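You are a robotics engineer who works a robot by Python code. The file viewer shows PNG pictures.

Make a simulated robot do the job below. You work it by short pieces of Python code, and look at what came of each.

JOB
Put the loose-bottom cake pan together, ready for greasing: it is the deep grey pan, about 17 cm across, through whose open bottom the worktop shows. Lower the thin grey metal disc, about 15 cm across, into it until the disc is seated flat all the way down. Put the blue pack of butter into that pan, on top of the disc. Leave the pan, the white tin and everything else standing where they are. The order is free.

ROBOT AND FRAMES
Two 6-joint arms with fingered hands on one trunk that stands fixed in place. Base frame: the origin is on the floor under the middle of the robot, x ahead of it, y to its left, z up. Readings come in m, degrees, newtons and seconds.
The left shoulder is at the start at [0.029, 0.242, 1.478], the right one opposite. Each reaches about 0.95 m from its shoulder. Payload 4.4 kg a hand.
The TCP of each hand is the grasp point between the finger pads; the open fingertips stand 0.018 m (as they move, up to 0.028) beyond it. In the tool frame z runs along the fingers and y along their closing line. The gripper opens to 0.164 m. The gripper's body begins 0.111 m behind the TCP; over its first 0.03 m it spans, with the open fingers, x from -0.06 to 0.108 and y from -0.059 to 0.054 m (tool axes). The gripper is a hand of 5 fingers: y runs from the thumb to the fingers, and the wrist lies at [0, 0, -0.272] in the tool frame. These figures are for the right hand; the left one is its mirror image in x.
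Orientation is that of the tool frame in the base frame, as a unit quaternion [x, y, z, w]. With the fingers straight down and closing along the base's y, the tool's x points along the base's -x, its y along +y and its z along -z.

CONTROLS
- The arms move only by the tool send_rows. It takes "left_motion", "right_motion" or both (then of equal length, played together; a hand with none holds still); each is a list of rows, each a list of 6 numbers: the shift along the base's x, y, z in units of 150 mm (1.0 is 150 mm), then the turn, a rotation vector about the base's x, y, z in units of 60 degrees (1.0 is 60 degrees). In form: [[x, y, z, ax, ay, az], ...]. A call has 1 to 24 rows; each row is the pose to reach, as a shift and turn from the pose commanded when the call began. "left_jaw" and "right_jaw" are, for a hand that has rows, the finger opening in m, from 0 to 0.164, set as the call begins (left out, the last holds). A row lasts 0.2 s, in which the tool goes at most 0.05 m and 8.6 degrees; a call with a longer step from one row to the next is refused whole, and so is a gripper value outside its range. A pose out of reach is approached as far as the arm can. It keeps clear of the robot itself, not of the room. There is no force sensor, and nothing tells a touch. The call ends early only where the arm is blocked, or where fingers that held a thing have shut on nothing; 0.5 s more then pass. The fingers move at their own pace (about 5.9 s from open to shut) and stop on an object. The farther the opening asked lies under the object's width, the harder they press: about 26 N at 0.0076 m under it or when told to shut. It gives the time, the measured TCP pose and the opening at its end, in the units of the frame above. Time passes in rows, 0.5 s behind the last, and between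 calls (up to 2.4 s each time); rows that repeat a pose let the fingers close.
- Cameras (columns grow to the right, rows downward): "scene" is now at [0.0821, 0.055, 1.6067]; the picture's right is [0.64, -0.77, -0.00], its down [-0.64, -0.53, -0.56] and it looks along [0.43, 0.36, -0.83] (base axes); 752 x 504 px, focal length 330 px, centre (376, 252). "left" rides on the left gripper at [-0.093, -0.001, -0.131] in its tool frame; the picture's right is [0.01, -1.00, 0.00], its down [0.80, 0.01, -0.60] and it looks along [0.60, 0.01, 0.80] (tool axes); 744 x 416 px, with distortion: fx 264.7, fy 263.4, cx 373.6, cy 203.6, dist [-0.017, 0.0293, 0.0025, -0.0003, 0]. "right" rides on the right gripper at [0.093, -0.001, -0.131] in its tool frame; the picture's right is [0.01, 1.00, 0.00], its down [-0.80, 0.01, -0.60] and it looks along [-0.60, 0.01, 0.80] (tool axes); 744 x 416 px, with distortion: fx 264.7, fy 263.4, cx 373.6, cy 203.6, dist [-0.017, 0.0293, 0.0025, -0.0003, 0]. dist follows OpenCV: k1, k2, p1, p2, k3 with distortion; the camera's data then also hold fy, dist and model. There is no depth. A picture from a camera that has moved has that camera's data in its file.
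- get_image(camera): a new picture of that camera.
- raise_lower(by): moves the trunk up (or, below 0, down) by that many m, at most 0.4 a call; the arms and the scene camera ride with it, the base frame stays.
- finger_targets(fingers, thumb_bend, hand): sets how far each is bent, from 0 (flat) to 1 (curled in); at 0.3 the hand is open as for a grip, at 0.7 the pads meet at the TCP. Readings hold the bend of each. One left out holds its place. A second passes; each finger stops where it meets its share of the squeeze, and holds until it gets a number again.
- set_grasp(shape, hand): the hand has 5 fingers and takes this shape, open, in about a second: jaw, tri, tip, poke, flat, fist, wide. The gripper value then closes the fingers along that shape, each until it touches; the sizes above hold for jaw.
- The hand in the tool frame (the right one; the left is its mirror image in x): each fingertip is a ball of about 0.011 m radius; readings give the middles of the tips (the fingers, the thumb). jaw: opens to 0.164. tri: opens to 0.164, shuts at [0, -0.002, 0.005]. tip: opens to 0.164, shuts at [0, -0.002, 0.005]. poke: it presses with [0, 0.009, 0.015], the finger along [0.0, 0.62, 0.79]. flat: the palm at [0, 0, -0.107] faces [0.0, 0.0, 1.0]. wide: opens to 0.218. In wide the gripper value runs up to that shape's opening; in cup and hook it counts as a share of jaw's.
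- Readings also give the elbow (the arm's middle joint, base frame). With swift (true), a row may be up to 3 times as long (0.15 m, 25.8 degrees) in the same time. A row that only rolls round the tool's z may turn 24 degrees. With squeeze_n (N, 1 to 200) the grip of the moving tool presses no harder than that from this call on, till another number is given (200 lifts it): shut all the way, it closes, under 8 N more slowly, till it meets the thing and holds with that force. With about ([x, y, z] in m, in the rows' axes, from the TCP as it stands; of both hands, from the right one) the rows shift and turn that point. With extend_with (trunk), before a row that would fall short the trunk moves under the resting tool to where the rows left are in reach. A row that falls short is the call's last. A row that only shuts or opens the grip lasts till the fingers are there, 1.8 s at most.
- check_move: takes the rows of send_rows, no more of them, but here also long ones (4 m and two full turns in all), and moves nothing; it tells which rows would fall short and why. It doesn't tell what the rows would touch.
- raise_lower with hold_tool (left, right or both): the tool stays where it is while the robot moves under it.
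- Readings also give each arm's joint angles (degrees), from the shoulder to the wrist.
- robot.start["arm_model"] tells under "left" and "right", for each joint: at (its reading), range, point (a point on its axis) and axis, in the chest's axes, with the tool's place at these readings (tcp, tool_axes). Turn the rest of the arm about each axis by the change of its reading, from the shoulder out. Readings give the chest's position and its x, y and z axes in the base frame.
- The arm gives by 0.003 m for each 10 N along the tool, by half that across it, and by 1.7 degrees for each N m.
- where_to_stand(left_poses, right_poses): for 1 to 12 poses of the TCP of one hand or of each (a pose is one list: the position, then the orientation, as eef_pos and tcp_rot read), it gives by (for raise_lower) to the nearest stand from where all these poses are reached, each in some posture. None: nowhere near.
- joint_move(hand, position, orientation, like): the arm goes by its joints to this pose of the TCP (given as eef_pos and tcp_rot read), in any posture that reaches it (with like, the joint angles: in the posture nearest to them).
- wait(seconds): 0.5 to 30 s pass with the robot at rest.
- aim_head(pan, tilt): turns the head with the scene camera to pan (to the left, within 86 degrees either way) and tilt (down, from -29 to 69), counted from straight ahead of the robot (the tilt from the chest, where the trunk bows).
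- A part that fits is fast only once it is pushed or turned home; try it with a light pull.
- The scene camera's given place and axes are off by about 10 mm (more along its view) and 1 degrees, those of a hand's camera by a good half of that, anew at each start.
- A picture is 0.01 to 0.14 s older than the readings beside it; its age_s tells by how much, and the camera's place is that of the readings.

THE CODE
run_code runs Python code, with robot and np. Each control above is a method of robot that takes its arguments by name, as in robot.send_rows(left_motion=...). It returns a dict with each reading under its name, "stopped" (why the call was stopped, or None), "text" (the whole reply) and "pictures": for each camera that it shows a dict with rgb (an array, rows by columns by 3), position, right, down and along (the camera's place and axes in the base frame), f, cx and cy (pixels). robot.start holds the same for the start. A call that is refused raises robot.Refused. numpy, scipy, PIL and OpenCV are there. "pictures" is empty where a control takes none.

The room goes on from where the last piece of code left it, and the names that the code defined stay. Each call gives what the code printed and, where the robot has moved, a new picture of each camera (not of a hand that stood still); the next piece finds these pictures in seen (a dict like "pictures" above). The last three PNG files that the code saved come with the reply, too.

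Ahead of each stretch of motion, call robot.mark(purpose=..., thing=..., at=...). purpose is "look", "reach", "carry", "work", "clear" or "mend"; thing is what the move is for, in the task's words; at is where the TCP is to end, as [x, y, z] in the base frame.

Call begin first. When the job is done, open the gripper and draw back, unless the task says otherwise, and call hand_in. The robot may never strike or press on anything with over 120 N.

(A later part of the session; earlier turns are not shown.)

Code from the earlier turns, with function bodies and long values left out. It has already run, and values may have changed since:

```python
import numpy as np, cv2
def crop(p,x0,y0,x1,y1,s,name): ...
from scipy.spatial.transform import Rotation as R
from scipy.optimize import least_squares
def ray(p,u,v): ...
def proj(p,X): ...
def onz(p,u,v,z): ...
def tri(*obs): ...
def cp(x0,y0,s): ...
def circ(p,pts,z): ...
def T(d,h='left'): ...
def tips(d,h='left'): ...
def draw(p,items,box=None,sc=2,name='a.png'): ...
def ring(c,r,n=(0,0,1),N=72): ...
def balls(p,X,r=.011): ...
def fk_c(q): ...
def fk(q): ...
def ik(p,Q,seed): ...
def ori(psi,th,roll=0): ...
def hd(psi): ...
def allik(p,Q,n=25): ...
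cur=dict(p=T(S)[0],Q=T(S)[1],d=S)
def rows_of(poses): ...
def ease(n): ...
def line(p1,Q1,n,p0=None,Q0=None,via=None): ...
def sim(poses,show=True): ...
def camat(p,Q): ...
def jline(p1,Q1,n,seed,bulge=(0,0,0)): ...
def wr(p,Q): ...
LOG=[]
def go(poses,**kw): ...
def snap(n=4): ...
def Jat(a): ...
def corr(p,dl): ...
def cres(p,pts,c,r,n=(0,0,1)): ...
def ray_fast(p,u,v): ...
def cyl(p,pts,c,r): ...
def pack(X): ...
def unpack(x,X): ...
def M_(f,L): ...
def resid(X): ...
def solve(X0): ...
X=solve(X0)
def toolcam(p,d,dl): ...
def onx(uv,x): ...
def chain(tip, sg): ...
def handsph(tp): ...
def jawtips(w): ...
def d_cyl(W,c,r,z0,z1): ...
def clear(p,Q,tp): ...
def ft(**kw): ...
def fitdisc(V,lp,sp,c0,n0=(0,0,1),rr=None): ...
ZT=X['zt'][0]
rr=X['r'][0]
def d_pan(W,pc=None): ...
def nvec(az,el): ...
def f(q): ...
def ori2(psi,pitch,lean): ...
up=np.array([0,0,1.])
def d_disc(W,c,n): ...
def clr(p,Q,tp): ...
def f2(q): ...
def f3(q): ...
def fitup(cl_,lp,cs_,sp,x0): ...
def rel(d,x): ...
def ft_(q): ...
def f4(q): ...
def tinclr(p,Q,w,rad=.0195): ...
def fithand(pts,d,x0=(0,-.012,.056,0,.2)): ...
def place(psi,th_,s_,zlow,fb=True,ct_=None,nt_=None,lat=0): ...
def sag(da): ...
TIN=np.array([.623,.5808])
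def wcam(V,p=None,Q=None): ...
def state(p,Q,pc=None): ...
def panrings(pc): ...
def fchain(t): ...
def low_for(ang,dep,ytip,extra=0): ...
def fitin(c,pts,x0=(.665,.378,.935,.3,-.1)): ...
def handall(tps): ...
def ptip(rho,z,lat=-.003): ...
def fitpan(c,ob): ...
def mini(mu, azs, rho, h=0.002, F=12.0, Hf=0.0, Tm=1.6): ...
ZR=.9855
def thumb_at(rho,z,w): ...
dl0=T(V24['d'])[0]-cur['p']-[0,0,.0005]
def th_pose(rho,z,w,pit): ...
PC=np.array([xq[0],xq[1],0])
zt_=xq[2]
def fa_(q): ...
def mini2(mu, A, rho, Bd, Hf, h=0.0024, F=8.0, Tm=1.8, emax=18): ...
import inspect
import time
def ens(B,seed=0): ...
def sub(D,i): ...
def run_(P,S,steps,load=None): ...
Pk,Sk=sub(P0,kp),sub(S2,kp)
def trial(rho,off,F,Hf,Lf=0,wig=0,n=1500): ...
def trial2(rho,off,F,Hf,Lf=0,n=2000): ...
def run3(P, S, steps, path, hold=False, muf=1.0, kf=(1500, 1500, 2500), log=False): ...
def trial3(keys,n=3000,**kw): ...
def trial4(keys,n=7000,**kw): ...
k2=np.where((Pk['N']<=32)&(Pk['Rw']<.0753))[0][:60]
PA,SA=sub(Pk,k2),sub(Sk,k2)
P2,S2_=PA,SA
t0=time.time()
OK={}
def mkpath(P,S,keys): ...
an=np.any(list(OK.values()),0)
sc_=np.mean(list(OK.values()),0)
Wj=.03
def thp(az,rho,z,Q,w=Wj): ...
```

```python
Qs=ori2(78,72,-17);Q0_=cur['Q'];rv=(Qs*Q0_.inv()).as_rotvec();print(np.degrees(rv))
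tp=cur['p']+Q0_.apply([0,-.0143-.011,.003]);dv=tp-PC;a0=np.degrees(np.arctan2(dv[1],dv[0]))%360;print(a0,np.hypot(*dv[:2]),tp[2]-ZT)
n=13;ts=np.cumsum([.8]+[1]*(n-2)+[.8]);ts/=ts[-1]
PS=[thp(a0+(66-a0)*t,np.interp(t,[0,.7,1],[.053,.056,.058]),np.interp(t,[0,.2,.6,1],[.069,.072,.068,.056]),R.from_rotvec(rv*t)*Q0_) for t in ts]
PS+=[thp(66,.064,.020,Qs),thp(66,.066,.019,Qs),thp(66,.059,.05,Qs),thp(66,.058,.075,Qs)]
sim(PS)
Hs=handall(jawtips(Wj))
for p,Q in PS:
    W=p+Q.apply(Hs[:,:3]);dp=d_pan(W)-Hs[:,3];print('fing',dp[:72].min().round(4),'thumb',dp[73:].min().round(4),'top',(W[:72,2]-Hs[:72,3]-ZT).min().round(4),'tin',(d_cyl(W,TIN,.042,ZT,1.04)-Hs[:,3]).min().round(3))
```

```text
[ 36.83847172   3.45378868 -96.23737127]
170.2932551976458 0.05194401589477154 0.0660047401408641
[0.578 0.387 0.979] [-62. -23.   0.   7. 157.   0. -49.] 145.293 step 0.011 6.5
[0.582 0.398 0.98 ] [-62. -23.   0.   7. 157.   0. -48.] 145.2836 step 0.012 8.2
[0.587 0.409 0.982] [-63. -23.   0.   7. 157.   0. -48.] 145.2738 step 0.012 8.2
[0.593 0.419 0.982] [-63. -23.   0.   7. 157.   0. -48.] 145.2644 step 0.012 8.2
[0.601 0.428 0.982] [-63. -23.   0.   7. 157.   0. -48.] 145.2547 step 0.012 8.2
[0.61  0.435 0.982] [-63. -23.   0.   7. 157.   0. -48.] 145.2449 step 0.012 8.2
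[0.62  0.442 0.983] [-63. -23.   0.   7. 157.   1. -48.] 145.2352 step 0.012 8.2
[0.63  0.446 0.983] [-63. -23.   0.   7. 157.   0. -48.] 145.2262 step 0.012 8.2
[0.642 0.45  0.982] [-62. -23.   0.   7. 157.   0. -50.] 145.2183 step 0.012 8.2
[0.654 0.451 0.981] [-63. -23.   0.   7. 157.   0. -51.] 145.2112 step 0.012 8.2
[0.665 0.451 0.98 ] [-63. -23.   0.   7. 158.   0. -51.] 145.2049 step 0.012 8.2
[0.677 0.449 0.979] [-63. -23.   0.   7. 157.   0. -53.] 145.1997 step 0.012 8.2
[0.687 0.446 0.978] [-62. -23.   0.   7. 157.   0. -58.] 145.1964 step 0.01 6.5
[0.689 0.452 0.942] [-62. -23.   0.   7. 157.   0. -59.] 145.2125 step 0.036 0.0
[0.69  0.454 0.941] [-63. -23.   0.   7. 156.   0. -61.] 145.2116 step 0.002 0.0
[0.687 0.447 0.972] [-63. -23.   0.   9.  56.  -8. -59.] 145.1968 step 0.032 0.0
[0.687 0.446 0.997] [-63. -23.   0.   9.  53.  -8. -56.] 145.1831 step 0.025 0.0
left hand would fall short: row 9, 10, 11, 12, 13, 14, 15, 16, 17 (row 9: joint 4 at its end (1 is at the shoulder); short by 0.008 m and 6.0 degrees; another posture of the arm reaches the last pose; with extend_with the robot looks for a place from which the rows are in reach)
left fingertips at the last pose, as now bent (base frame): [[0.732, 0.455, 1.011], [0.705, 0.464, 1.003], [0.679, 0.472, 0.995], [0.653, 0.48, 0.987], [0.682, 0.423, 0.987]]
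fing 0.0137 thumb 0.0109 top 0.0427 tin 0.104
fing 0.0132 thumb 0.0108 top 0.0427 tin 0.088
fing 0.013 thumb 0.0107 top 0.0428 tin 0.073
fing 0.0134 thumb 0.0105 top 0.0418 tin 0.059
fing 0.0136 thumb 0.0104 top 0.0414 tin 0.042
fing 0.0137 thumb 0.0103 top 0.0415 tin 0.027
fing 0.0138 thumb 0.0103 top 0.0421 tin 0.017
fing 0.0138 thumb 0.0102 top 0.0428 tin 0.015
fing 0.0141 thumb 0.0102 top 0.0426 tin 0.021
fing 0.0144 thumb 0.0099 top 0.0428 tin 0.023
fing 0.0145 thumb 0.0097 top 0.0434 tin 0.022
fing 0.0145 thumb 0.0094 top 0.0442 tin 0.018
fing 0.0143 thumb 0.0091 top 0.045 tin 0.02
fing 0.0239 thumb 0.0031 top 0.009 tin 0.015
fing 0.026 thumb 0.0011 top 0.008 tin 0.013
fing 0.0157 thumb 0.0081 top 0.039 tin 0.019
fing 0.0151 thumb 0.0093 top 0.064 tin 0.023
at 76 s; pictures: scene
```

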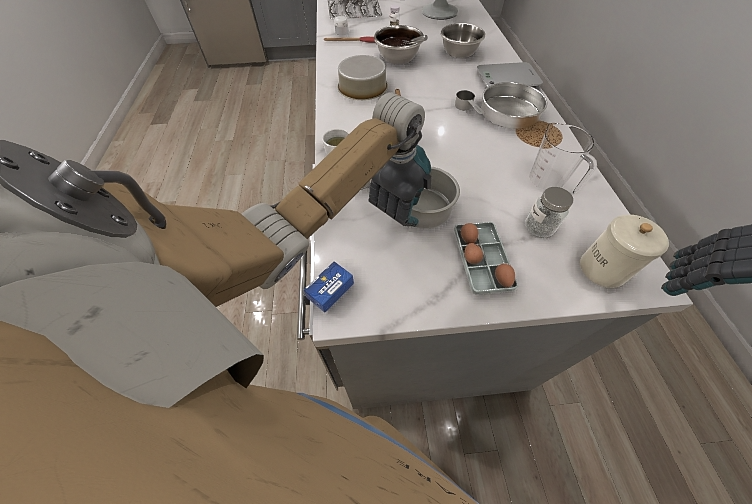

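```python
qn=np.array(cur['d']['left_joint angles']);off=cur['p']-fk_c(qn)[0];print(off)
def plan_side(Qs,azp,n,rv=None):
    rv=(Qs*Q0_.inv()).as_rotvec();ts=np.cumsum([.8]+[1]*(n-2)+[.8]);ts/=ts[-1]
    PS=[thp(a0+(azp-a0)*t,np.interp(t,[0,.7,1],[.051,.052,.058]),np.interp(t,[0,.2,.6,1],[.069,.072,.068,.056]),R.from_rotvec(rv*t)*Q0_) for t in ts]
    return PS+[thp(azp,.064,.020,Qs),thp(azp,.066,.019,Qs),thp(azp,.058,.05,Qs),thp(azp,.055,.075,Qs)]
def clear_(PS):
    for p,Q in PS:
        W=p+Q.apply(Hs[:,:3]);dp=d_pan(W)-Hs[:,3];print('fing',dp[:72].min().round(4),'thumb',dp[73:].min().round(4),'top',(W[:72,2]-Hs[:72,3]-ZT).min().round(4),'tin',(d_cyl(W,TIN,.042,ZT,1.04)-Hs[:,3]).min().round(3))
for ps,pt,ln in ((78,72,-17),(78,72,-22),(70,68,-20),(66,66,-20),(60,68,-18),(66,66,-24)):
    Qs=ori2(ps,pt,ln);p,_=thp(68,.064,.019,Qs);q,e=ik(p,Qs,np.array([40,25,0,40,-154,60,-90]));W=p+Qs.apply(Hs[:,:3]);print(ps,pt,ln,q.round(0),round(e,4),(W[:72,2]-Hs[:72,3]-ZT).min().round(4),np.degrees((Qs*Q0_.inv()).magnitude()).round(0))
```

```text
[0.01651833 0.00403184 1.46507692]
78 72 -17 [  35.   25.    0.   51. -164.   67. -110.] 0.0146 0.008 103.0
78 72 -22 [  31.   25.    0.   57. -164.   63. -109.] 0.0091 0.0047 104.0
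70 68 -20 [  31.   25.    0.   57. -164.   63. -117.] 0.0117 0.0101 113.0
66 66 -20 [  30.   25.    0.   58. -164.   61. -121.] 0.0113 0.0121 117.0
60 68 -18 [  32.   25.    0.   56. -164.   62. -126.] 0.0004 0.0114 121.0
66 66 -24 [  27.   25.    0.   62. -164.   58. -121.] 0.0044 0.0097 118.0
at 76 s; pictures: none, as the robot has not moved
```

```python
from scipy.interpolate import PchipInterpolator as PI
Qs=ori2(58,70,-19);rv=(Qs*Q0_.inv()).as_rotvec();n=15;ts=np.cumsum([.8]+[1]*(n-2)+[.8]);ts/=ts[-1];azp=66
kk=PI([0,.2,.5,.8,1],[[a0,.052,.066],[160,.050,.108],[115,.038,.122],[72,.055,.105],[azp,.058,.058]])
PS=[thp(*kk(t),R.from_rotvec(rv*t)*Q0_) for t in ts]+[thp(azp,.064,.020,Qs),thp(azp,.066,.019,Qs),thp(azp,.058,.05,Qs),thp(azp,.055,.075,Qs)]
sim(PS);clear_(PS)
```

```text
[0.579 0.382 0.989] [  24.   26.    0.   81. -155.   96.   -7.] 0.0 step 0.015 6.7
[0.581 0.389 1.005] [  25.   27.    0.   83. -155.   97.  -15.] 0.0 step 0.018 8.4
[0.585 0.397 1.016] [  25.   28.    0.   84. -156.   98.  -23.] 0.0 step 0.014 8.4
[0.591 0.405 1.022] [  26.   28.    0.   84. -157.   98.  -32.] 0.0 step 0.012 8.4
[0.601 0.413 1.027] [  27.   29.    0.   82. -158.   96.  -40.] 0.0 step 0.014 8.4
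[0.612 0.42  1.031] [  28.   29.    0.   81. -158.   95.  -49.] 0.0 step 0.014 8.4
[0.624 0.425 1.034] [  29.   29.    0.   79. -159.   93.  -58.] 0.0 step 0.013 8.4
[0.633 0.43  1.035] [  29.   29.    0.   78. -160.   91.  -66.] 0.0 step 0.011 8.4
[0.644 0.437 1.035] [  30.   29.    0.   76. -160.   89.  -75.] 0.0 step 0.013 8.4
[0.657 0.443 1.032] [  31.   29.    0.   74. -160.   86.  -84.] 0.0 step 0.014 8.4
[0.67  0.446 1.028] [  32.   29.    0.   71. -160.   82.  -93.] 0.0 step 0.014 8.4
[0.679 0.447 1.024] [  32.   29.    0.   69. -160.   79. -102.] 0.0 step 0.011 8.4
[0.686 0.446 1.013] [  32.   28.    0.   67. -160.   76. -111.] 0.0 step 0.013 8.4
[0.692 0.445 0.997] [  32.   28.    0.   64. -160.   72. -120.] 0.0 step 0.018 8.4
[0.695 0.443 0.981] [  31.   27.    0.   62. -159.   68. -128.] 0.0 step 0.016 6.7
[0.698 0.448 0.943] [  32.   26.    0.   54. -159.   61. -130.] 0.0 step 0.038 0.0
[0.698 0.45  0.942] [  33.   26.    0.   53. -159.   61. -131.] 0.0 step 0.002 0.0
[0.695 0.443 0.973] [  31.   27.    0.   61. -159.   67. -128.] 0.0 step 0.032 0.0
[0.694 0.44  0.998] [  31.   28.    0.   65. -159.   71. -127.] 0.0 step 0.025 0.0
every row is in reach
left fingertips at the last pose, as now bent (base frame): [[0.739, 0.432, 1.014], [0.717, 0.45, 1.005], [0.696, 0.466, 0.996], [0.675, 0.484, 0.987], [0.682, 0.42, 0.987]]
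fing 0.0088 thumb 0.0147 top 0.0531 tin 0.109
fing 0.0091 thumb 0.0243 top 0.0674 tin 0.097
fing 0.0137 thumb 0.0327 top 0.0766 tin 0.085
fing 0.0168 thumb 0.038 top 0.0811 tin 0.073
fing 0.0192 thumb 0.0436 top 0.0853 tin 0.061
fing 0.019 thumb 0.0484 top 0.0887 tin 0.054
fing 0.0195 thumb 0.0514 top 0.0913 tin 0.053
fing 0.0206 thumb 0.0513 top 0.0925 tin 0.055
fing 0.0216 thumb 0.0475 top 0.0922 tin 0.053
fing 0.0227 thumb 0.0412 top 0.0905 tin 0.044
fing 0.0238 thumb 0.034 top 0.0879 tin 0.031
fing 0.0249 thumb 0.0272 top 0.0845 tin 0.025
fing 0.0224 thumb 0.0176 top 0.0759 tin 0.021
fing 0.0167 thumb 0.0092 top 0.0614 tin 0.02
fing 0.0114 thumb 0.0086 top 0.0477 tin 0.025
fing 0.0197 thumb 0.0026 top 0.0097 tin 0.022
fing 0.0217 thumb 0.0006 top 0.0087 tin 0.021
fing 0.0114 thumb 0.0086 top 0.0397 tin 0.025
fing 0.0149 thumb 0.0118 top 0.0647 tin 0.029
at 76 s; pictures: scene
```

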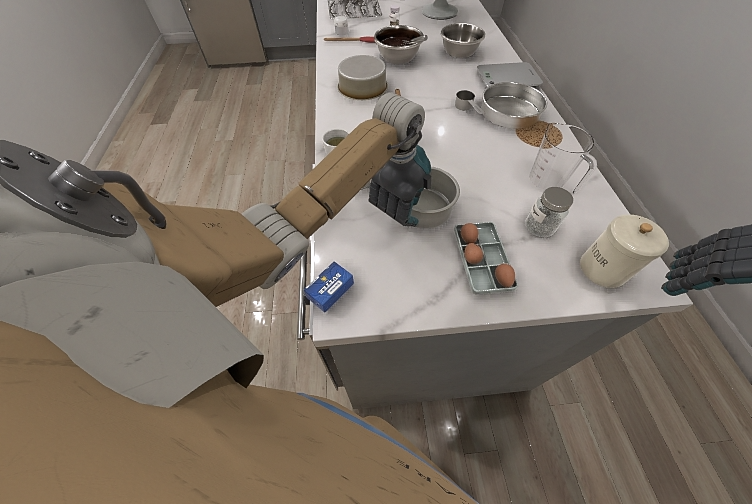

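```python
robot.mark(purpose='mend',thing='thin grey metal disc',at=list(map(float,PS[16][0])))
d=go(PS[:15],left_jaw=Wj)
V=snap(4);cw=wcam(V);cs=corr(V['scene'],X['cs'])
draw(cw,[(r_,(255,0,0)) for r_ in [ring(np.r_[PC[:2],ZR],.086,up,120),ring(np.r_[PC[:2],ZR],.0765,up,120)]]+[(tips(d),(0,255,0))],None,2,'a.png')
crop(V['scene'],350,130,510,250,6,'b.png')
```

```text
stopped None t 79.5 pos [0.6941 0.445  0.9823] err [-0.0011  0.0021  0.0012] [-0.09 -0.01 -0.1 ] w 0.0304 bend [0.63, 0.62] 
 tips [[-0.0432, 0.026, 0.0058], [-0.0135, 0.0259, 0.0057], [0.0134, 0.0261, 0.0066], [0.0423, 0.0259, 0.0062], [0.0005, -0.0304, 0.0033]] 
 q [30.9, 27.3, 0.0, 62.9, -158.9, 67.9, -128.0]
at 80 s; pictures: scene, left, a.png, b.png
```

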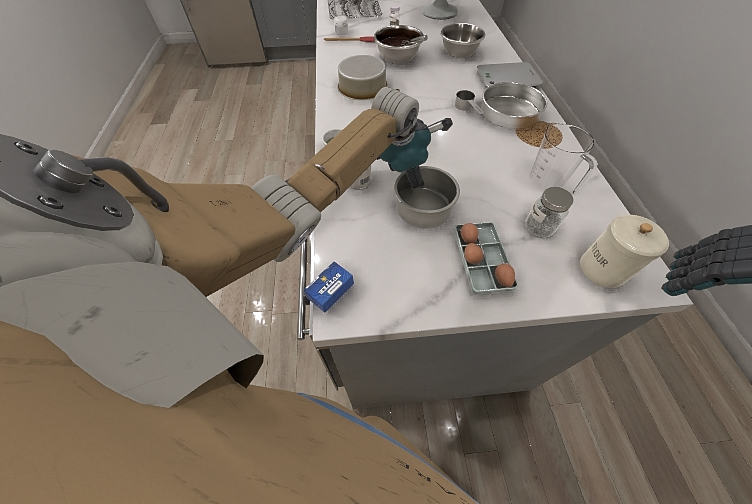

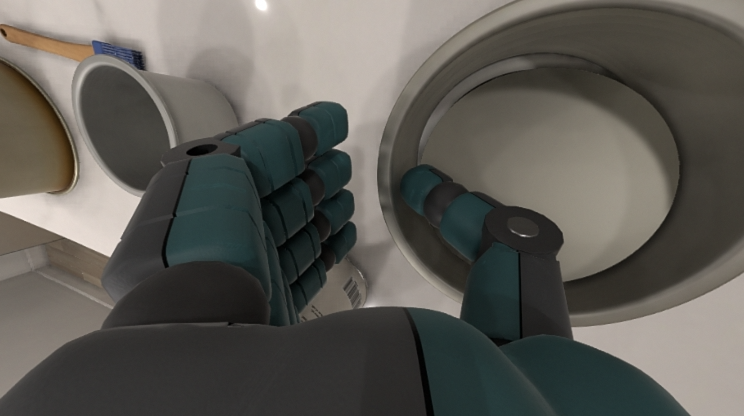

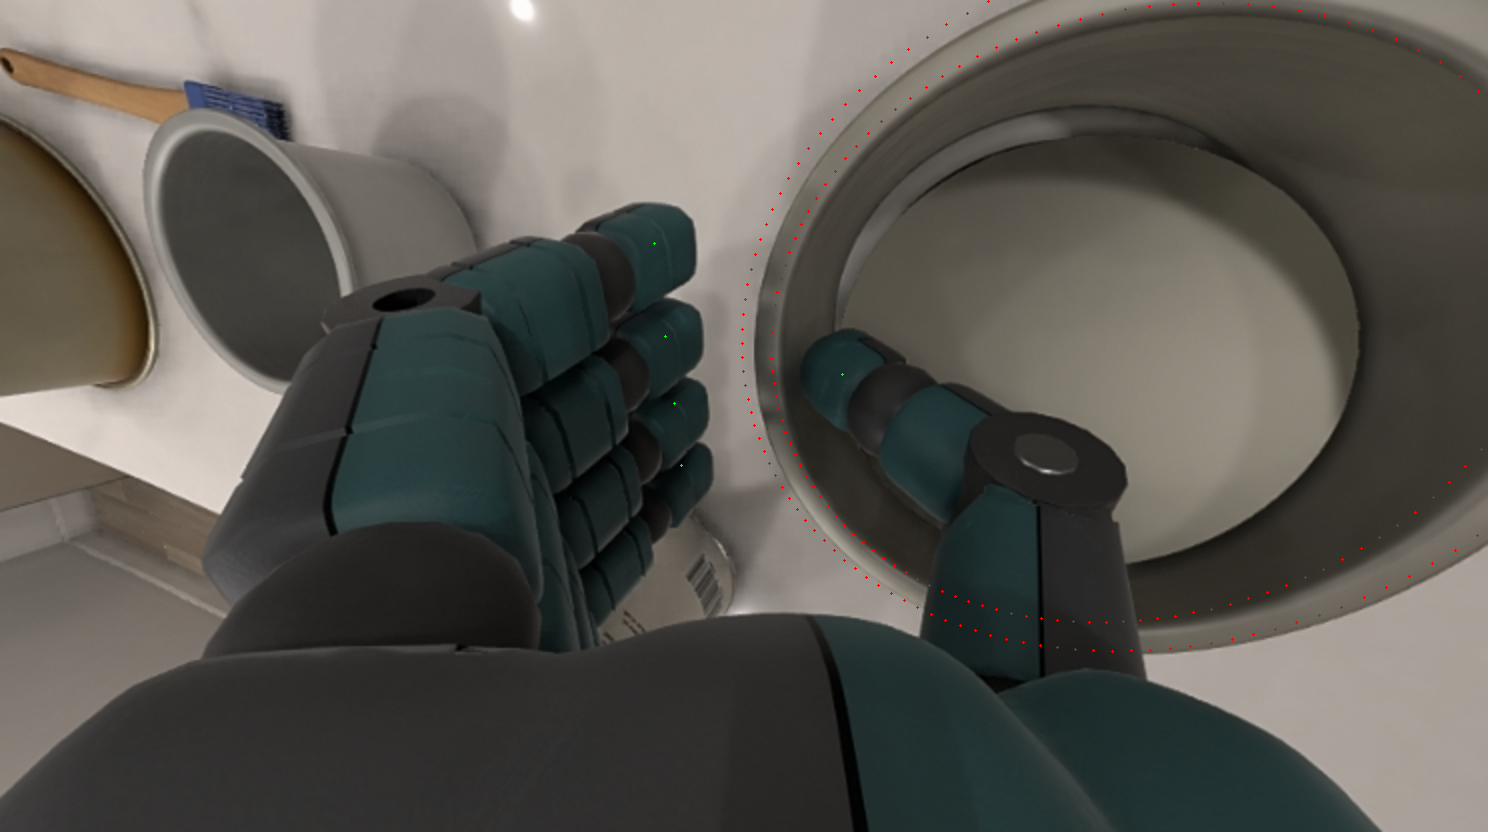

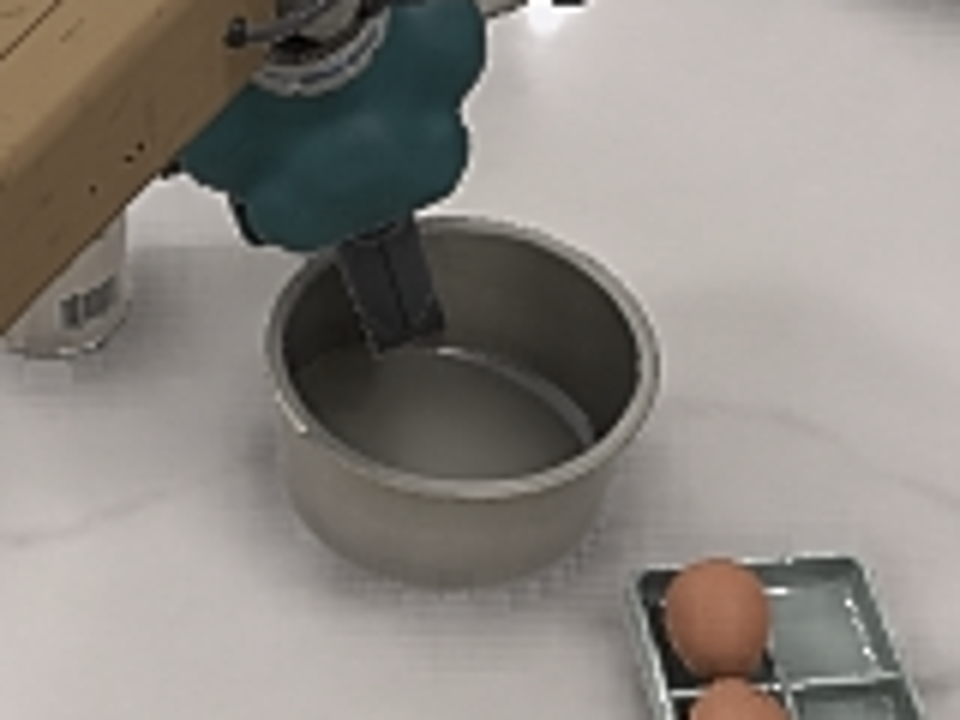

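```python
h2=lambda L:[(u/2-.5,v/2-.5) for u,v in L]
ob=dict(rout=h2([(1018,0),(900,70),(820,160),(770,262),(754,350),(764,440),(810,525),(880,588),(1160,654),(1300,628),(1400,586),(1487,534)]),led=h2([(836,300),(858,222),(920,155),(1000,117),(1080,105),(1160,115)]))
xx=fitpan(cw,ob);PCw=np.r_[xx[:2],0]
pts=h2([(850,300),(880,240),(940,183),(1020,148),(1100,136),(1180,143),(1260,177),(1325,240),(1356,310),(1354,390),(1320,460),(1260,516),(1190,551),(1135,563)])
_PC=PC;PC=PCw;cc,nn=fitin(cw,pts,x0=(.654,.365,.935,.33,0));PC=_PC
tb=tips(d)[4];print('thumb',tb-PCw,np.hypot(*(tb-PCw)[:2]),np.degrees(np.arctan2(*(tb-PCw)[1::-1])),tb[2]-xx[2],(tb-cc)@nn)
draw(cw,[(ring(np.r_[xx[:2],xx[2]+xx[3]],.086,up,120),(255,0,0)),(ring(cc,rr,nn,120),(0,255,0)),(ring(np.r_[xx[:2],xx[2]+.002],.065,up,120),(0,255,255))],(370,0,744,335),4,'a.png')
```

```text
[0.6558 0.3661 0.9087 0.0762 0.0856 0.077  0.077  0.076  0.065 ] 1.28
c [0.6501 0.3612 0.9362] off [-0.0057 -0.0049] tilt 20.6 az -31.5 z 0.9107 0.9618 maxr 0.0801 [-0.1 -0.2 -0.1  0.7  0.4 -0.8 -0.6  0.5  0.4 -0.  -0.4 -0.1 -0.2  0.5]
thumb [0.02419778 0.05535038 0.96885212] 0.06040858196973027 66.38627694993912 0.06015477806019309 0.028437410840156007
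at 80 s; pictures: a.png
```

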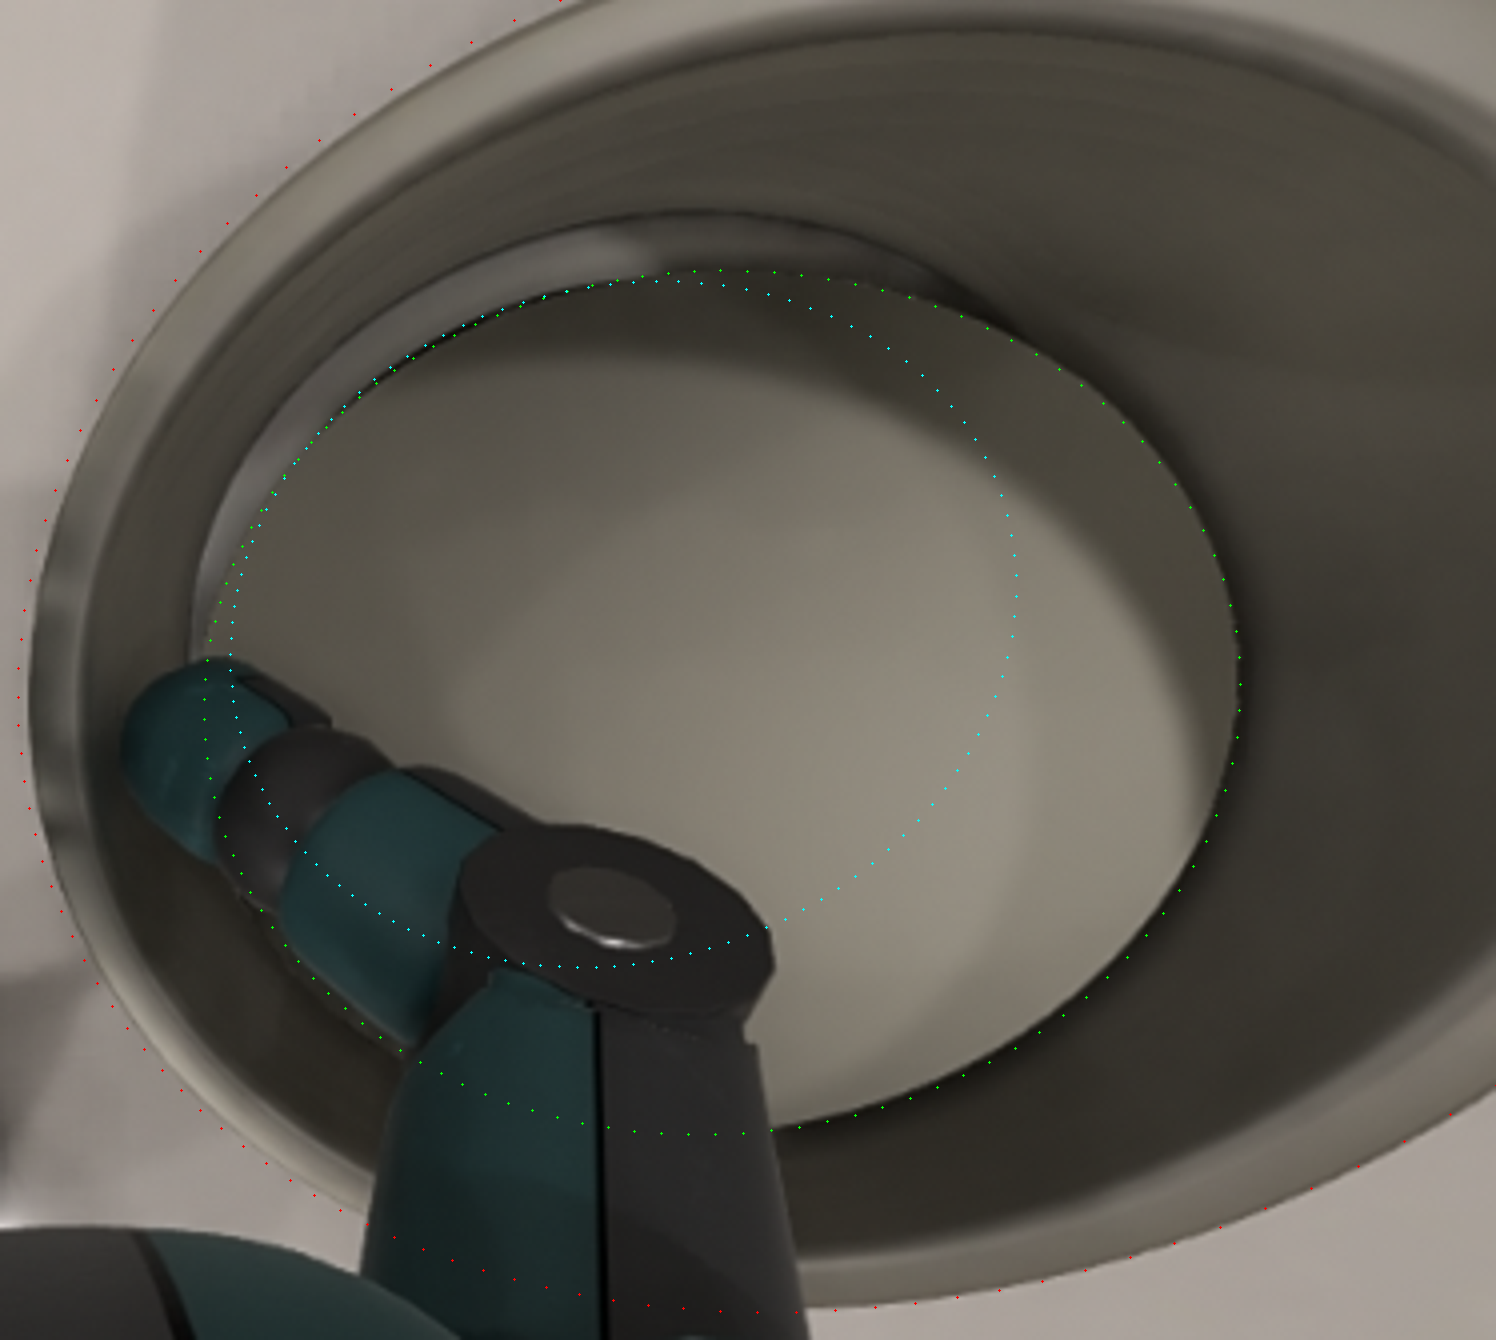

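```python
q4=lambda L:[(370+u/4-.5,v/4-.5) for u,v in L]
ob=dict(rout=q4([(583,0),(400,95),(250,210),(130,355),(55,520),(29,690),(50,870),(120,1020),(230,1140),(360,1220),(815,1308),(1000,1293),(1200,1232),(1400,1128)]))
xx=fitpan(cw,ob);PCw=np.r_[xx[:2],0]
def fitjam(c,pts,pc,z0,x0=(19,-4,.005)):
    def mk(q):
        n=np.sin(np.radians(q[0]))*hd(q[1])+np.cos(np.radians(q[0]))*up
        return np.r_[pc[:2],z0+.0012+rr*np.sin(np.radians(q[0]))]-q[2]*hd(q[1]),n
    o=least_squares(lambda q:cres(c,pts,mk(q)[0],rr,mk(q)[1]),x0,x_scale=[1,1,.001]);print('tilt,az,e',o.x.round(4),np.sqrt((o.fun**2).mean()).round(2));return mk(o.x)
cc,nn=fitjam(cw,pts,PCw,xx[2])
print('thumb',np.hypot(*(tb-PCw)[:2]),np.degrees(np.arctan2(*(tb-PCw)[1::-1])),tb[2]-xx[2],(tb-cc)@nn)
for u,v in q4([(345,405),(470,325),(600,285)]):
    w_=onz(cw,u,v,xx[2]+.001)-PCw;print(np.hypot(*w_[:2]).round(4),np.degrees(np.arctan2(w_[1],w_[0])).round(0))
```

```text
[0.6551 0.3664 0.9084 0.076  0.0858 0.077  0.077  0.0746 0.065 ] 0.81
tilt,az,e [21.6105 -4.2904  0.0036] 0.95
thumb 0.060399665587434564 65.65059505339799 0.060458516467918666 0.039129334374829565
0.0657 11.0
0.0653 -10.0
0.0659 -29.0
at 80 s; pictures: none, as the robot has not moved
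```

```python
p_=cur['p'].copy();e_=hd(66)
d=go([(p_+.003*e_-.038*up,Qs),(p_+.0055*e_-.040*up,Qs),(p_-.001*e_-.01*up,Qs),(p_-.003*e_+.015*up,Qs)])
V=snap(4);cw=wcam(V);cs=corr(V['scene'],X['cs'])
crop(V['scene'],350,130,510,250,6,'b.png');crop(V['left'],340,0,744,335,3,'a.png')
```

```text
stopped None t 81.4 pos [0.6944 0.4425 0.9971] err [0.0004 0.0023 0.001 ] [-0.04 -0.17  0.02] w 0.0296 bend [0.63, 0.63] 
 tips [[-0.0432, 0.026, 0.0058], [-0.0135, 0.0259, 0.0057], [0.0134, 0.0261, 0.0066], [0.0423, 0.0259, 0.0062], [-0.0004, -0.0304, 0.0035]] 
 q [30.8, 27.7, 0.0, 65.6, -158.8, 70.3, -126.9]
at 81 s; pictures: scene, left, b.png, a.png
```

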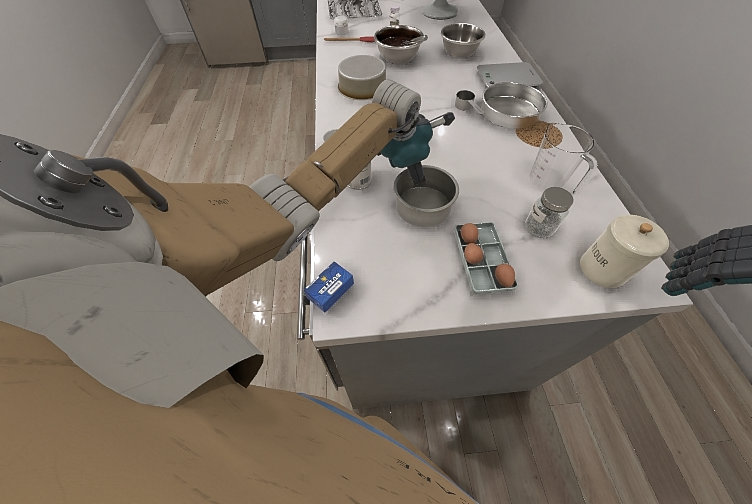

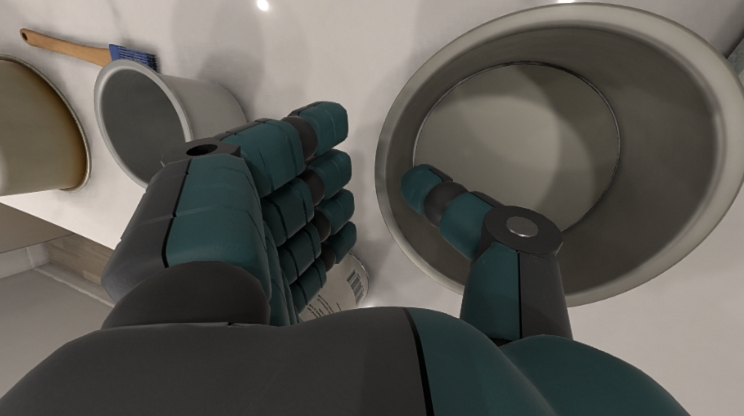

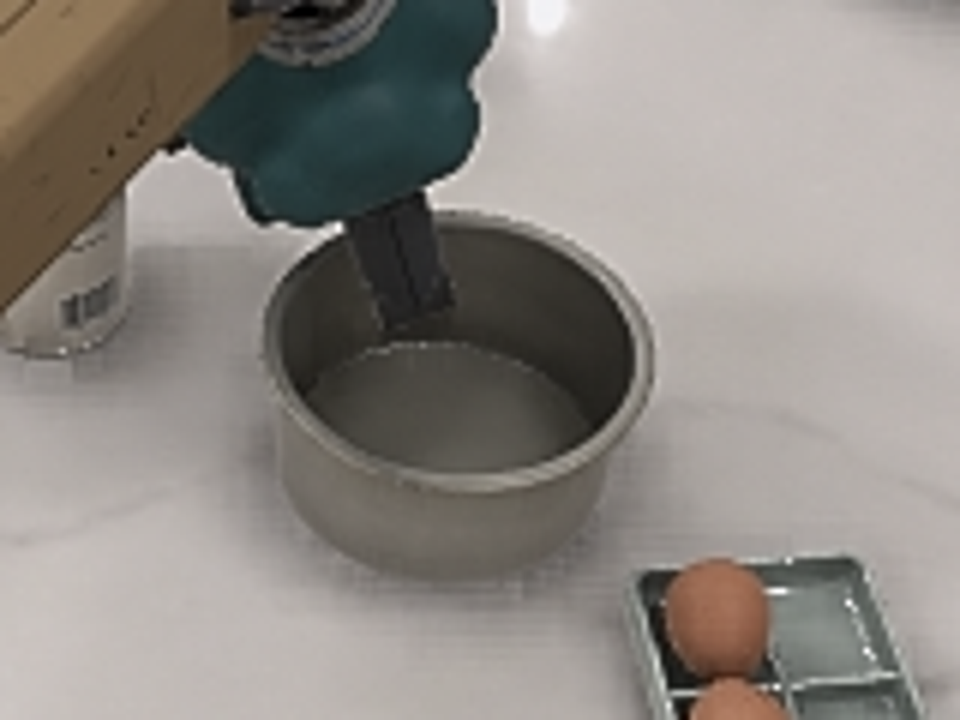

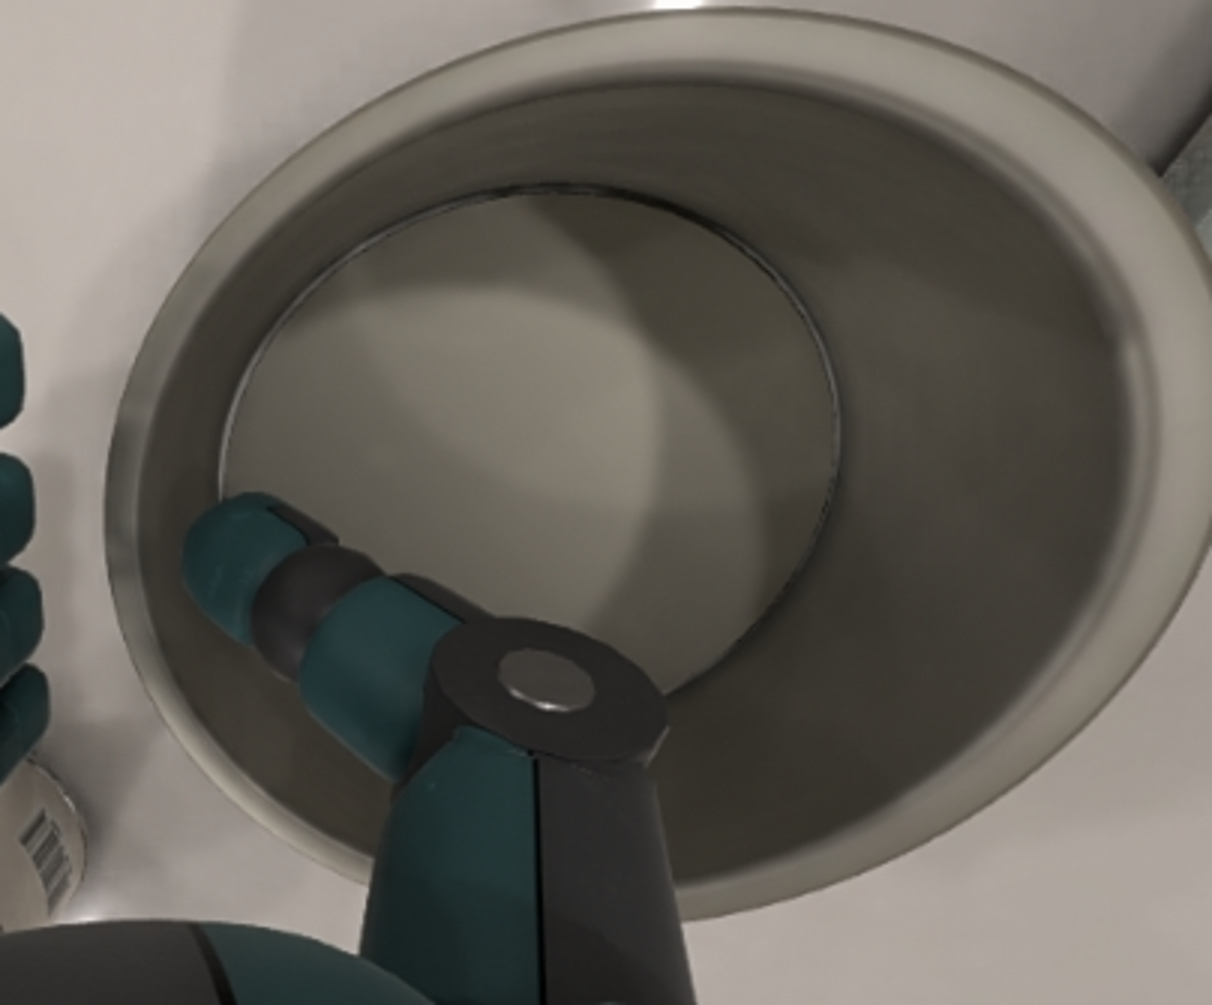

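```python
q3=lambda L:[(340+u/3-.5,v/3-.5) for u,v in L]
ob=dict(rout=q3([(105,520),(125,390),(190,265),(300,152),(450,65),(600,18),(740,7),(900,28),(1050,85),(1160,175),(1205,262),(1195,570),(1120,690),(1000,797),(850,878),(700,919),(350,877),(230,800),(140,680)]))
xx=fitpan(cw,ob);PCw=np.r_[xx[:2],0]
pts=q3([(228,470),(248,385),(300,305),(380,242),(470,204),(560,193),(650,205),(740,252),(805,330),(833,420),(826,505),(790,582),(735,645),(680,686)])
_PC=PC;PC=PCw;cc,nn=fitin(cw,pts,x0=(*xx[:2],.912,0,0));PC=_PC
s6=lambda L:[(350+u/6-.5,130+v/6-.5) for u,v in L]
xs=fitpan(cs,dict(rout=s6([(264,335),(280,400),(330,452),(400,485),(480,494),(560,478),(625,435),(654,365),(635,295),(570,238),(480,211)]),bot=s6([(300,505),(370,560),(460,577),(550,553)])))
BC=np.array([(0.353,0.416),(0.354,0.358),(0.256,0.358),(0.257,0.418)])
def boxe(C,z0,z1):
    E=[];t=np.linspace(0,1,12)[:,None]
    for i in range(4):
        a,b=C[i],C[(i+1)%4]
        for z in (z0,z1): E.append(np.c_[a+(b-a)*t,z+0*t])
        E.append(np.c_[a+0*t,z0+(z1-z0)*t])
    return np.concatenate(E)
draw(cs,[(boxe(BC,ZT,ZT+.037),(255,255,0))],(280,245,380,330),10,'a.png')
```

```text
[0.658  0.3692 0.9078 0.076  0.0858 0.077  0.077  0.0746 0.065 ] 0.62
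c [0.6589 0.3678 0.9114] off [ 0.0009 -0.0013] tilt 4.5 az -40.2 z 0.9057 0.9171 maxr 0.0742 [ 0.  -0.2 -0.   0.4  0.  -0.1 -0.5 -0.   0.6  0.1 -0.5 -0.1  0.2  0.1]
[0.6646 0.3728 0.9044 0.0745 0.0861 0.077  0.0748 0.0746 0.065 ] 0.47
at 81 s; pictures: a.png
```

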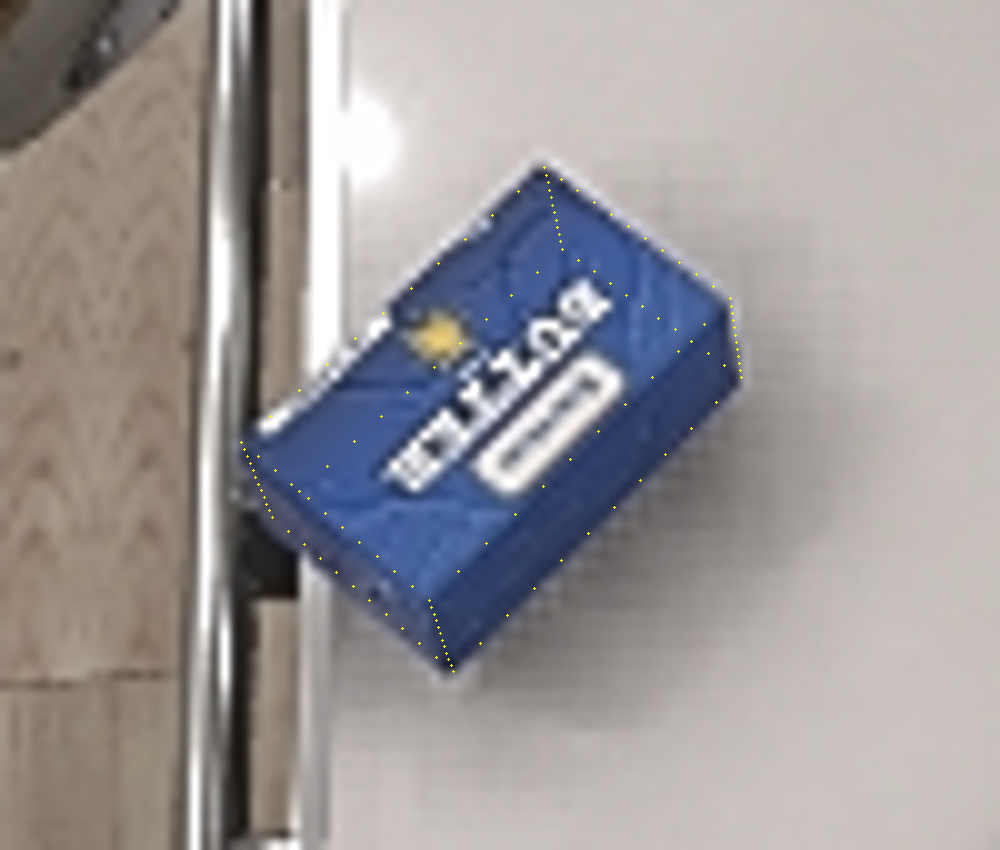

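```python
o=least_squares(lambda q:cres(cw,pts,q,rr),[*xx[:2],.912],x_scale=.01);print('flat fit',o.x.round(4),(o.x-xx[:3]).round(4),np.sqrt((o.fun**2).mean()).round(2))
PC=np.array([.6595,.3698,0])
for ps in (90,60,130):
  for ln in (0,-4,-8):
    out=[]
    for z in (.95,1.0,1.05):
        q,e=ik(np.r_[PC[:2],z],R.from_rotvec(np.radians(ln)*hd(101))*ori(ps,90),[40,25,0,40,-154,80,ps-180]);out.append((q.round(0).tolist(),round(e,4)))
    print(ps,ln,out)
for z in (.945,1.0,1.05):
    print(ik(np.array([.305,.387,z]),ori(90,90),[-14,27,0,114,-152,98,-83]))
print(len(LOG),[round(l['d']['left_gripper_width'],3) for l in LOG])
```

```text
flat fit [0.6579 0.3691 0.9124] [-0.0001 -0.      0.0045] 0.47
90 0 [([54.0, 21.0, 0.0, 23.0, -160.0, 79.0, -97.0], np.float64(0.0)), ([50.0, 23.0, 0.0, 39.0, -159.0, 91.0, -94.0], np.float64(0.0)), ([50.0, 25.0, 0.0, 47.0, -158.0, 99.0, -93.0], np.float64(0.0))]
90 -4 [([46.0, 21.0, 0.0, 39.0, -160.0, 83.0, -94.0], np.float64(0.0)), ([45.0, 23.0, 0.0, 49.0, -159.0, 91.0, -92.0], np.float64(0.0)), ([46.0, 25.0, 0.0, 56.0, -158.0, 99.0, -91.0], np.float64(0.0))]
90 -8 [([41.0, 21.0, 0.0, 48.0, -161.0, 83.0, -93.0], np.float64(0.0)), ([41.0, 23.0, 0.0, 57.0, -160.0, 91.0, -91.0], np.float64(0.0)), ([42.0, 25.0, 0.0, 63.0, -158.0, 98.0, -89.0], np.float64(0.0))]
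60 0 [([54.0, 21.0, 0.0, 23.0, -160.0, 79.0, -127.0], np.float64(0.0)), ([50.0, 23.0, 0.0, 39.0, -159.0, 91.0, -124.0], np.float64(0.0)), ([50.0, 25.0, 0.0, 47.0, -158.0, 99.0, -123.0], np.float64(0.0))]
60 -4 [([46.0, 21.0, 0.0, 39.0, -160.0, 83.0, -124.0], np.float64(0.0)), ([45.0, 23.0, 0.0, 49.0, -159.0, 91.0, -122.0], np.float64(0.0)), ([46.0, 25.0, 0.0, 56.0, -158.0, 99.0, -121.0], np.float64(0.0))]
60 -8 [([41.0, 21.0, 0.0, 48.0, -161.0, 83.0, -123.0], np.float64(0.0)), ([41.0, 23.0, 0.0, 57.0, -160.0, 91.0, -121.0], np.float64(0.0)), ([42.0, 25.0, 0.0, 63.0, -158.0, 98.0, -119.0], np.float64(0.0))]
130 0 [([54.0, 21.0, 0.0, 24.0, -160.0, 80.0, -57.0], np.float64(0.0)), ([50.0, 23.0, 0.0, 39.0, -159.0, 91.0, -54.0], np.float64(0.0)), ([50.0, 25.0, 0.0, 47.0, -158.0, 99.0, -53.0], np.float64(0.0))]
130 -4 [([46.0, 21.0, 0.0, 39.0, -160.0, 83.0, -54.0], np.float64(0.0)), ([45.0, 23.0, 0.0, 49.0, -159.0, 92.0, -52.0], np.float64(0.0)), ([46.0, 25.0, 0.0, 56.0, -158.0, 99.0, -51.0], np.float64(0.0))]
130 -8 [([41.0, 21.0, 0.0, 48.0, -161.0, 83.0, -53.0], np.float64(0.0)), ([41.0, 23.0, 0.0, 57.0, -160.0, 91.0, -51.0], np.float64(0.0)), ([42.0, 25.0, 0.0, 63.0, -158.0, 98.0, -49.0], np.float64(0.0))]
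(array([ -11.92391238,   33.10204046,    0.        ,  117.88044143, -146.24072855,  102.35602078,  -78.24891584]), np.float64(6.249356213658601e-11))
(array([ -10.20151464,   41.15300816,    0.        ,  124.44545437, -136.97958235,  106.49146548,  -70.04648656]), np.float64(1.743016922871776e-09))
(array([  -7.92445329,   50.51005196,    0.        ,  129.27020255, -126.29926589,  107.47768093,  -61.43424904]), np.float64(3.1836334015571604e-10))
32 [0.07, 0.035, 0.044, 0.036, 0.033, 0.034, 0.034, 0.034, 0.013, 0.014, 0.014, 0.014, 0.013, 0.005, 0.0, 0.0, 0.0, 0.0, 0.0, 0.049, 0.051, 0.0, 0.0, 0.04, 0.016, 0.011, 0.02, 0.011, 0.023, 0.023, 0.03, 0.03]
at 81 s; pictures: none, as the robot has not moved
```

```python
Qb=R.from_rotvec(np.radians(-3)*hd(90))*ori(89.5,90);Q0_=cur['Q'];rv=(Qb*Q0_.inv()).as_rotvec()
B0=cur['p'].copy();B1=B0+[-.015,-.03,.10];B3=np.array([.31,.388,1.025]);B2=B3+[.07,0,.07]
def bez(A,n):
    t=np.linspace(0,1,400)[:,None];C=(1-t)**3*A[0]+3*t*(1-t)**2*A[1]+3*t*t*(1-t)*A[2]+t**3*A[3];s=np.r_[0,np.cumsum(np.linalg.norm(np.diff(C,axis=0),axis=1))];s/=s[-1]
    return [(np.array([np.interp(u,s,C[:,i]) for i in range(3)]),u) for u in ease(n)]
PS=[(p,R.from_rotvec(rv*u)*Q0_) for p,u in bez([B0,B1,B2,B3],12)]
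sim(PS);Hs=handall(jawtips(.06));clear_(PS[:6])
```

```text
[0.687 0.434 1.015] [  31.   28.    0.   69. -159.   76. -124.] 0.0 step 0.021 2.1
[0.668 0.427 1.036] [  30.   29.    0.   75. -158.   82. -120.] 0.0 step 0.028 2.8
[0.639 0.42  1.052] [  27.   30.    0.   83. -157.   89. -115.] 0.0 step 0.035 3.5
[0.601 0.413 1.064] [  24.   31.    0.   92. -155.   96. -109.] 0.0 step 0.04 4.0
[0.559 0.407 1.072] [  20.   33.    0.  100. -152.  102. -102.] 0.0 step 0.044 4.3
[0.513 0.402 1.075] [  16.   35.    0.  107. -148.  106.  -95.] 0.0 step 0.046 4.5
[0.468 0.397 1.074] [  11.   38.    0.  114. -144.  109.  -88.] 0.0 step 0.046 4.5
[0.425 0.394 1.069] [   6.   41.    0.  119. -139.  110.  -80.] 0.0 step 0.044 4.3
[0.386 0.391 1.061] [   1.   44.    0.  123. -136.  109.  -74.] 0.0 step 0.04 4.0
[0.353 0.389 1.051] [  -4.   46.    0.  126. -133.  107.  -70.] 0.0 step 0.035 3.5
[0.327 0.388 1.038] [  -8.   47.    0.  128. -132.  105.  -67.] 0.0 step 0.029 2.8
[0.31  0.388 1.025] [ -11.   47.    0.  128. -132.  103.  -66.] 0.0 step 0.021 2.1
every row is in reach
left fingertips at the last pose, as now bent (base frame): [[0.353, 0.413, 1.021], [0.324, 0.413, 1.02], [0.296, 0.414, 1.018], [0.267, 0.414, 1.017], [0.309, 0.358, 1.021]]
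fing 0.0298 thumb 0.0385 top 0.0865 tin 0.033
fing 0.0392 thumb 0.0513 top 0.1059 tin 0.04
fing 0.0519 thumb 0.0505 top 0.1218 tin 0.048
fing 0.066 thumb 0.0551 top 0.133 tin 0.066
fing 0.0784 thumb 0.0708 top 0.1397 tin 0.093
fing 0.0872 thumb 0.0981 top 0.1422 tin 0.116
at 81 s; pictures: scene
```

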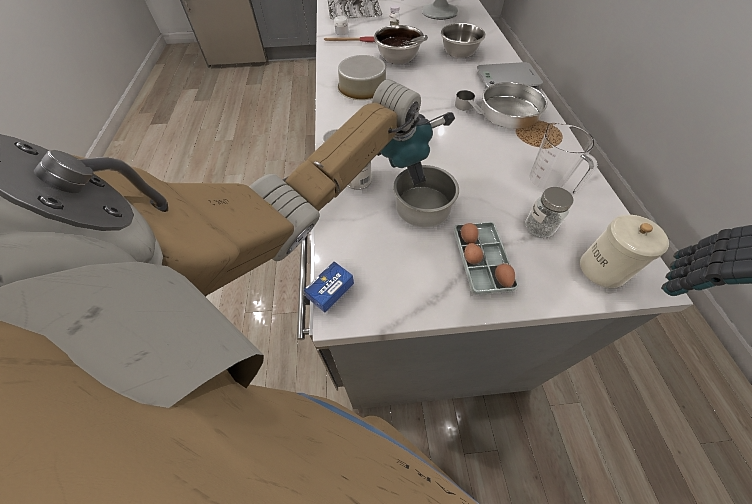

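```python
robot.mark(purpose='reach',thing='blue pack of butter',at=[.305,.387,.944])
d=go(PS,left_jaw=.105)
d=robot.set_grasp(shape='tri',hand='left');cur['d']=d;print(d['text'][:700])
V=snap(4);cw=wcam(V);cs=corr(V['scene'],X['cs'])
draw(cw,[(boxe(BC,ZT,ZT+.037),(255,255,0)),(tips(d),(0,255,0))],None,2,'a.png')
crop(V['scene'],230,130,510,360,5,'b.png')
```

```text
stopped None t 84.3 pos [0.3103 0.3875 1.028 ] err [ 0.0003 -0.0005  0.003 ] [ 0.1   0.14 -0.07] w 0.105 bend [0.45, 0.44] 
 tips [[-0.0427, 0.0641, 0.007], [-0.0141, 0.0641, 0.0079], [0.0138, 0.0634, 0.0075], [0.043, 0.0647, 0.0068], [-0.0002, -0.0666, 0.0027]] 
 q [-10.5, 46.0, 0.0, 128.0, -133.7, 103.6, -66.5]
time: 85.2
left_eef_pos: [0.3104, 0.3879, 1.0285]
left_tcp_rot: [0.005, 1.0, 0.001, 0.025]
left_gripper_width: 0.1622
left_shape: tri
left_bend: [0.31, 0.3]
left_fingertips: [[-0.0429, 0.0919, 0.0067], [-0.0147, 0.0916, 0.0068], [0.0146, 0.0914, 0.0065], [0.0429, 0.092, 0.0061], [-0.0002, -0.0952, 0.0048]]
left_joint angles: [-10.5, 46.2, 0.0, 128.0, -133.5, 103.5, -66.3]
left_elbow: [-0.0125, 0.4998, 1.2329]
right_eef_pos: [0.6621, -0.2407, 1.1008]
right_tcp_rot: [0.0, 1.0, -0.002, -0.002]
right_gripper_width: 0.1638
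right_shape: jaw
right_bend: [0.3, 0.3]
right_fingertips: [[0.0432, 0.0931, 0.0073], [0.0145, 0.0933, 0.0072], [-0.0138, 0.0931, 0.0066], [-0.0429, 0.0929, 0.0074], [0.0005, -0
at 85 s; pictures: scene, left, a.png, b.png
```

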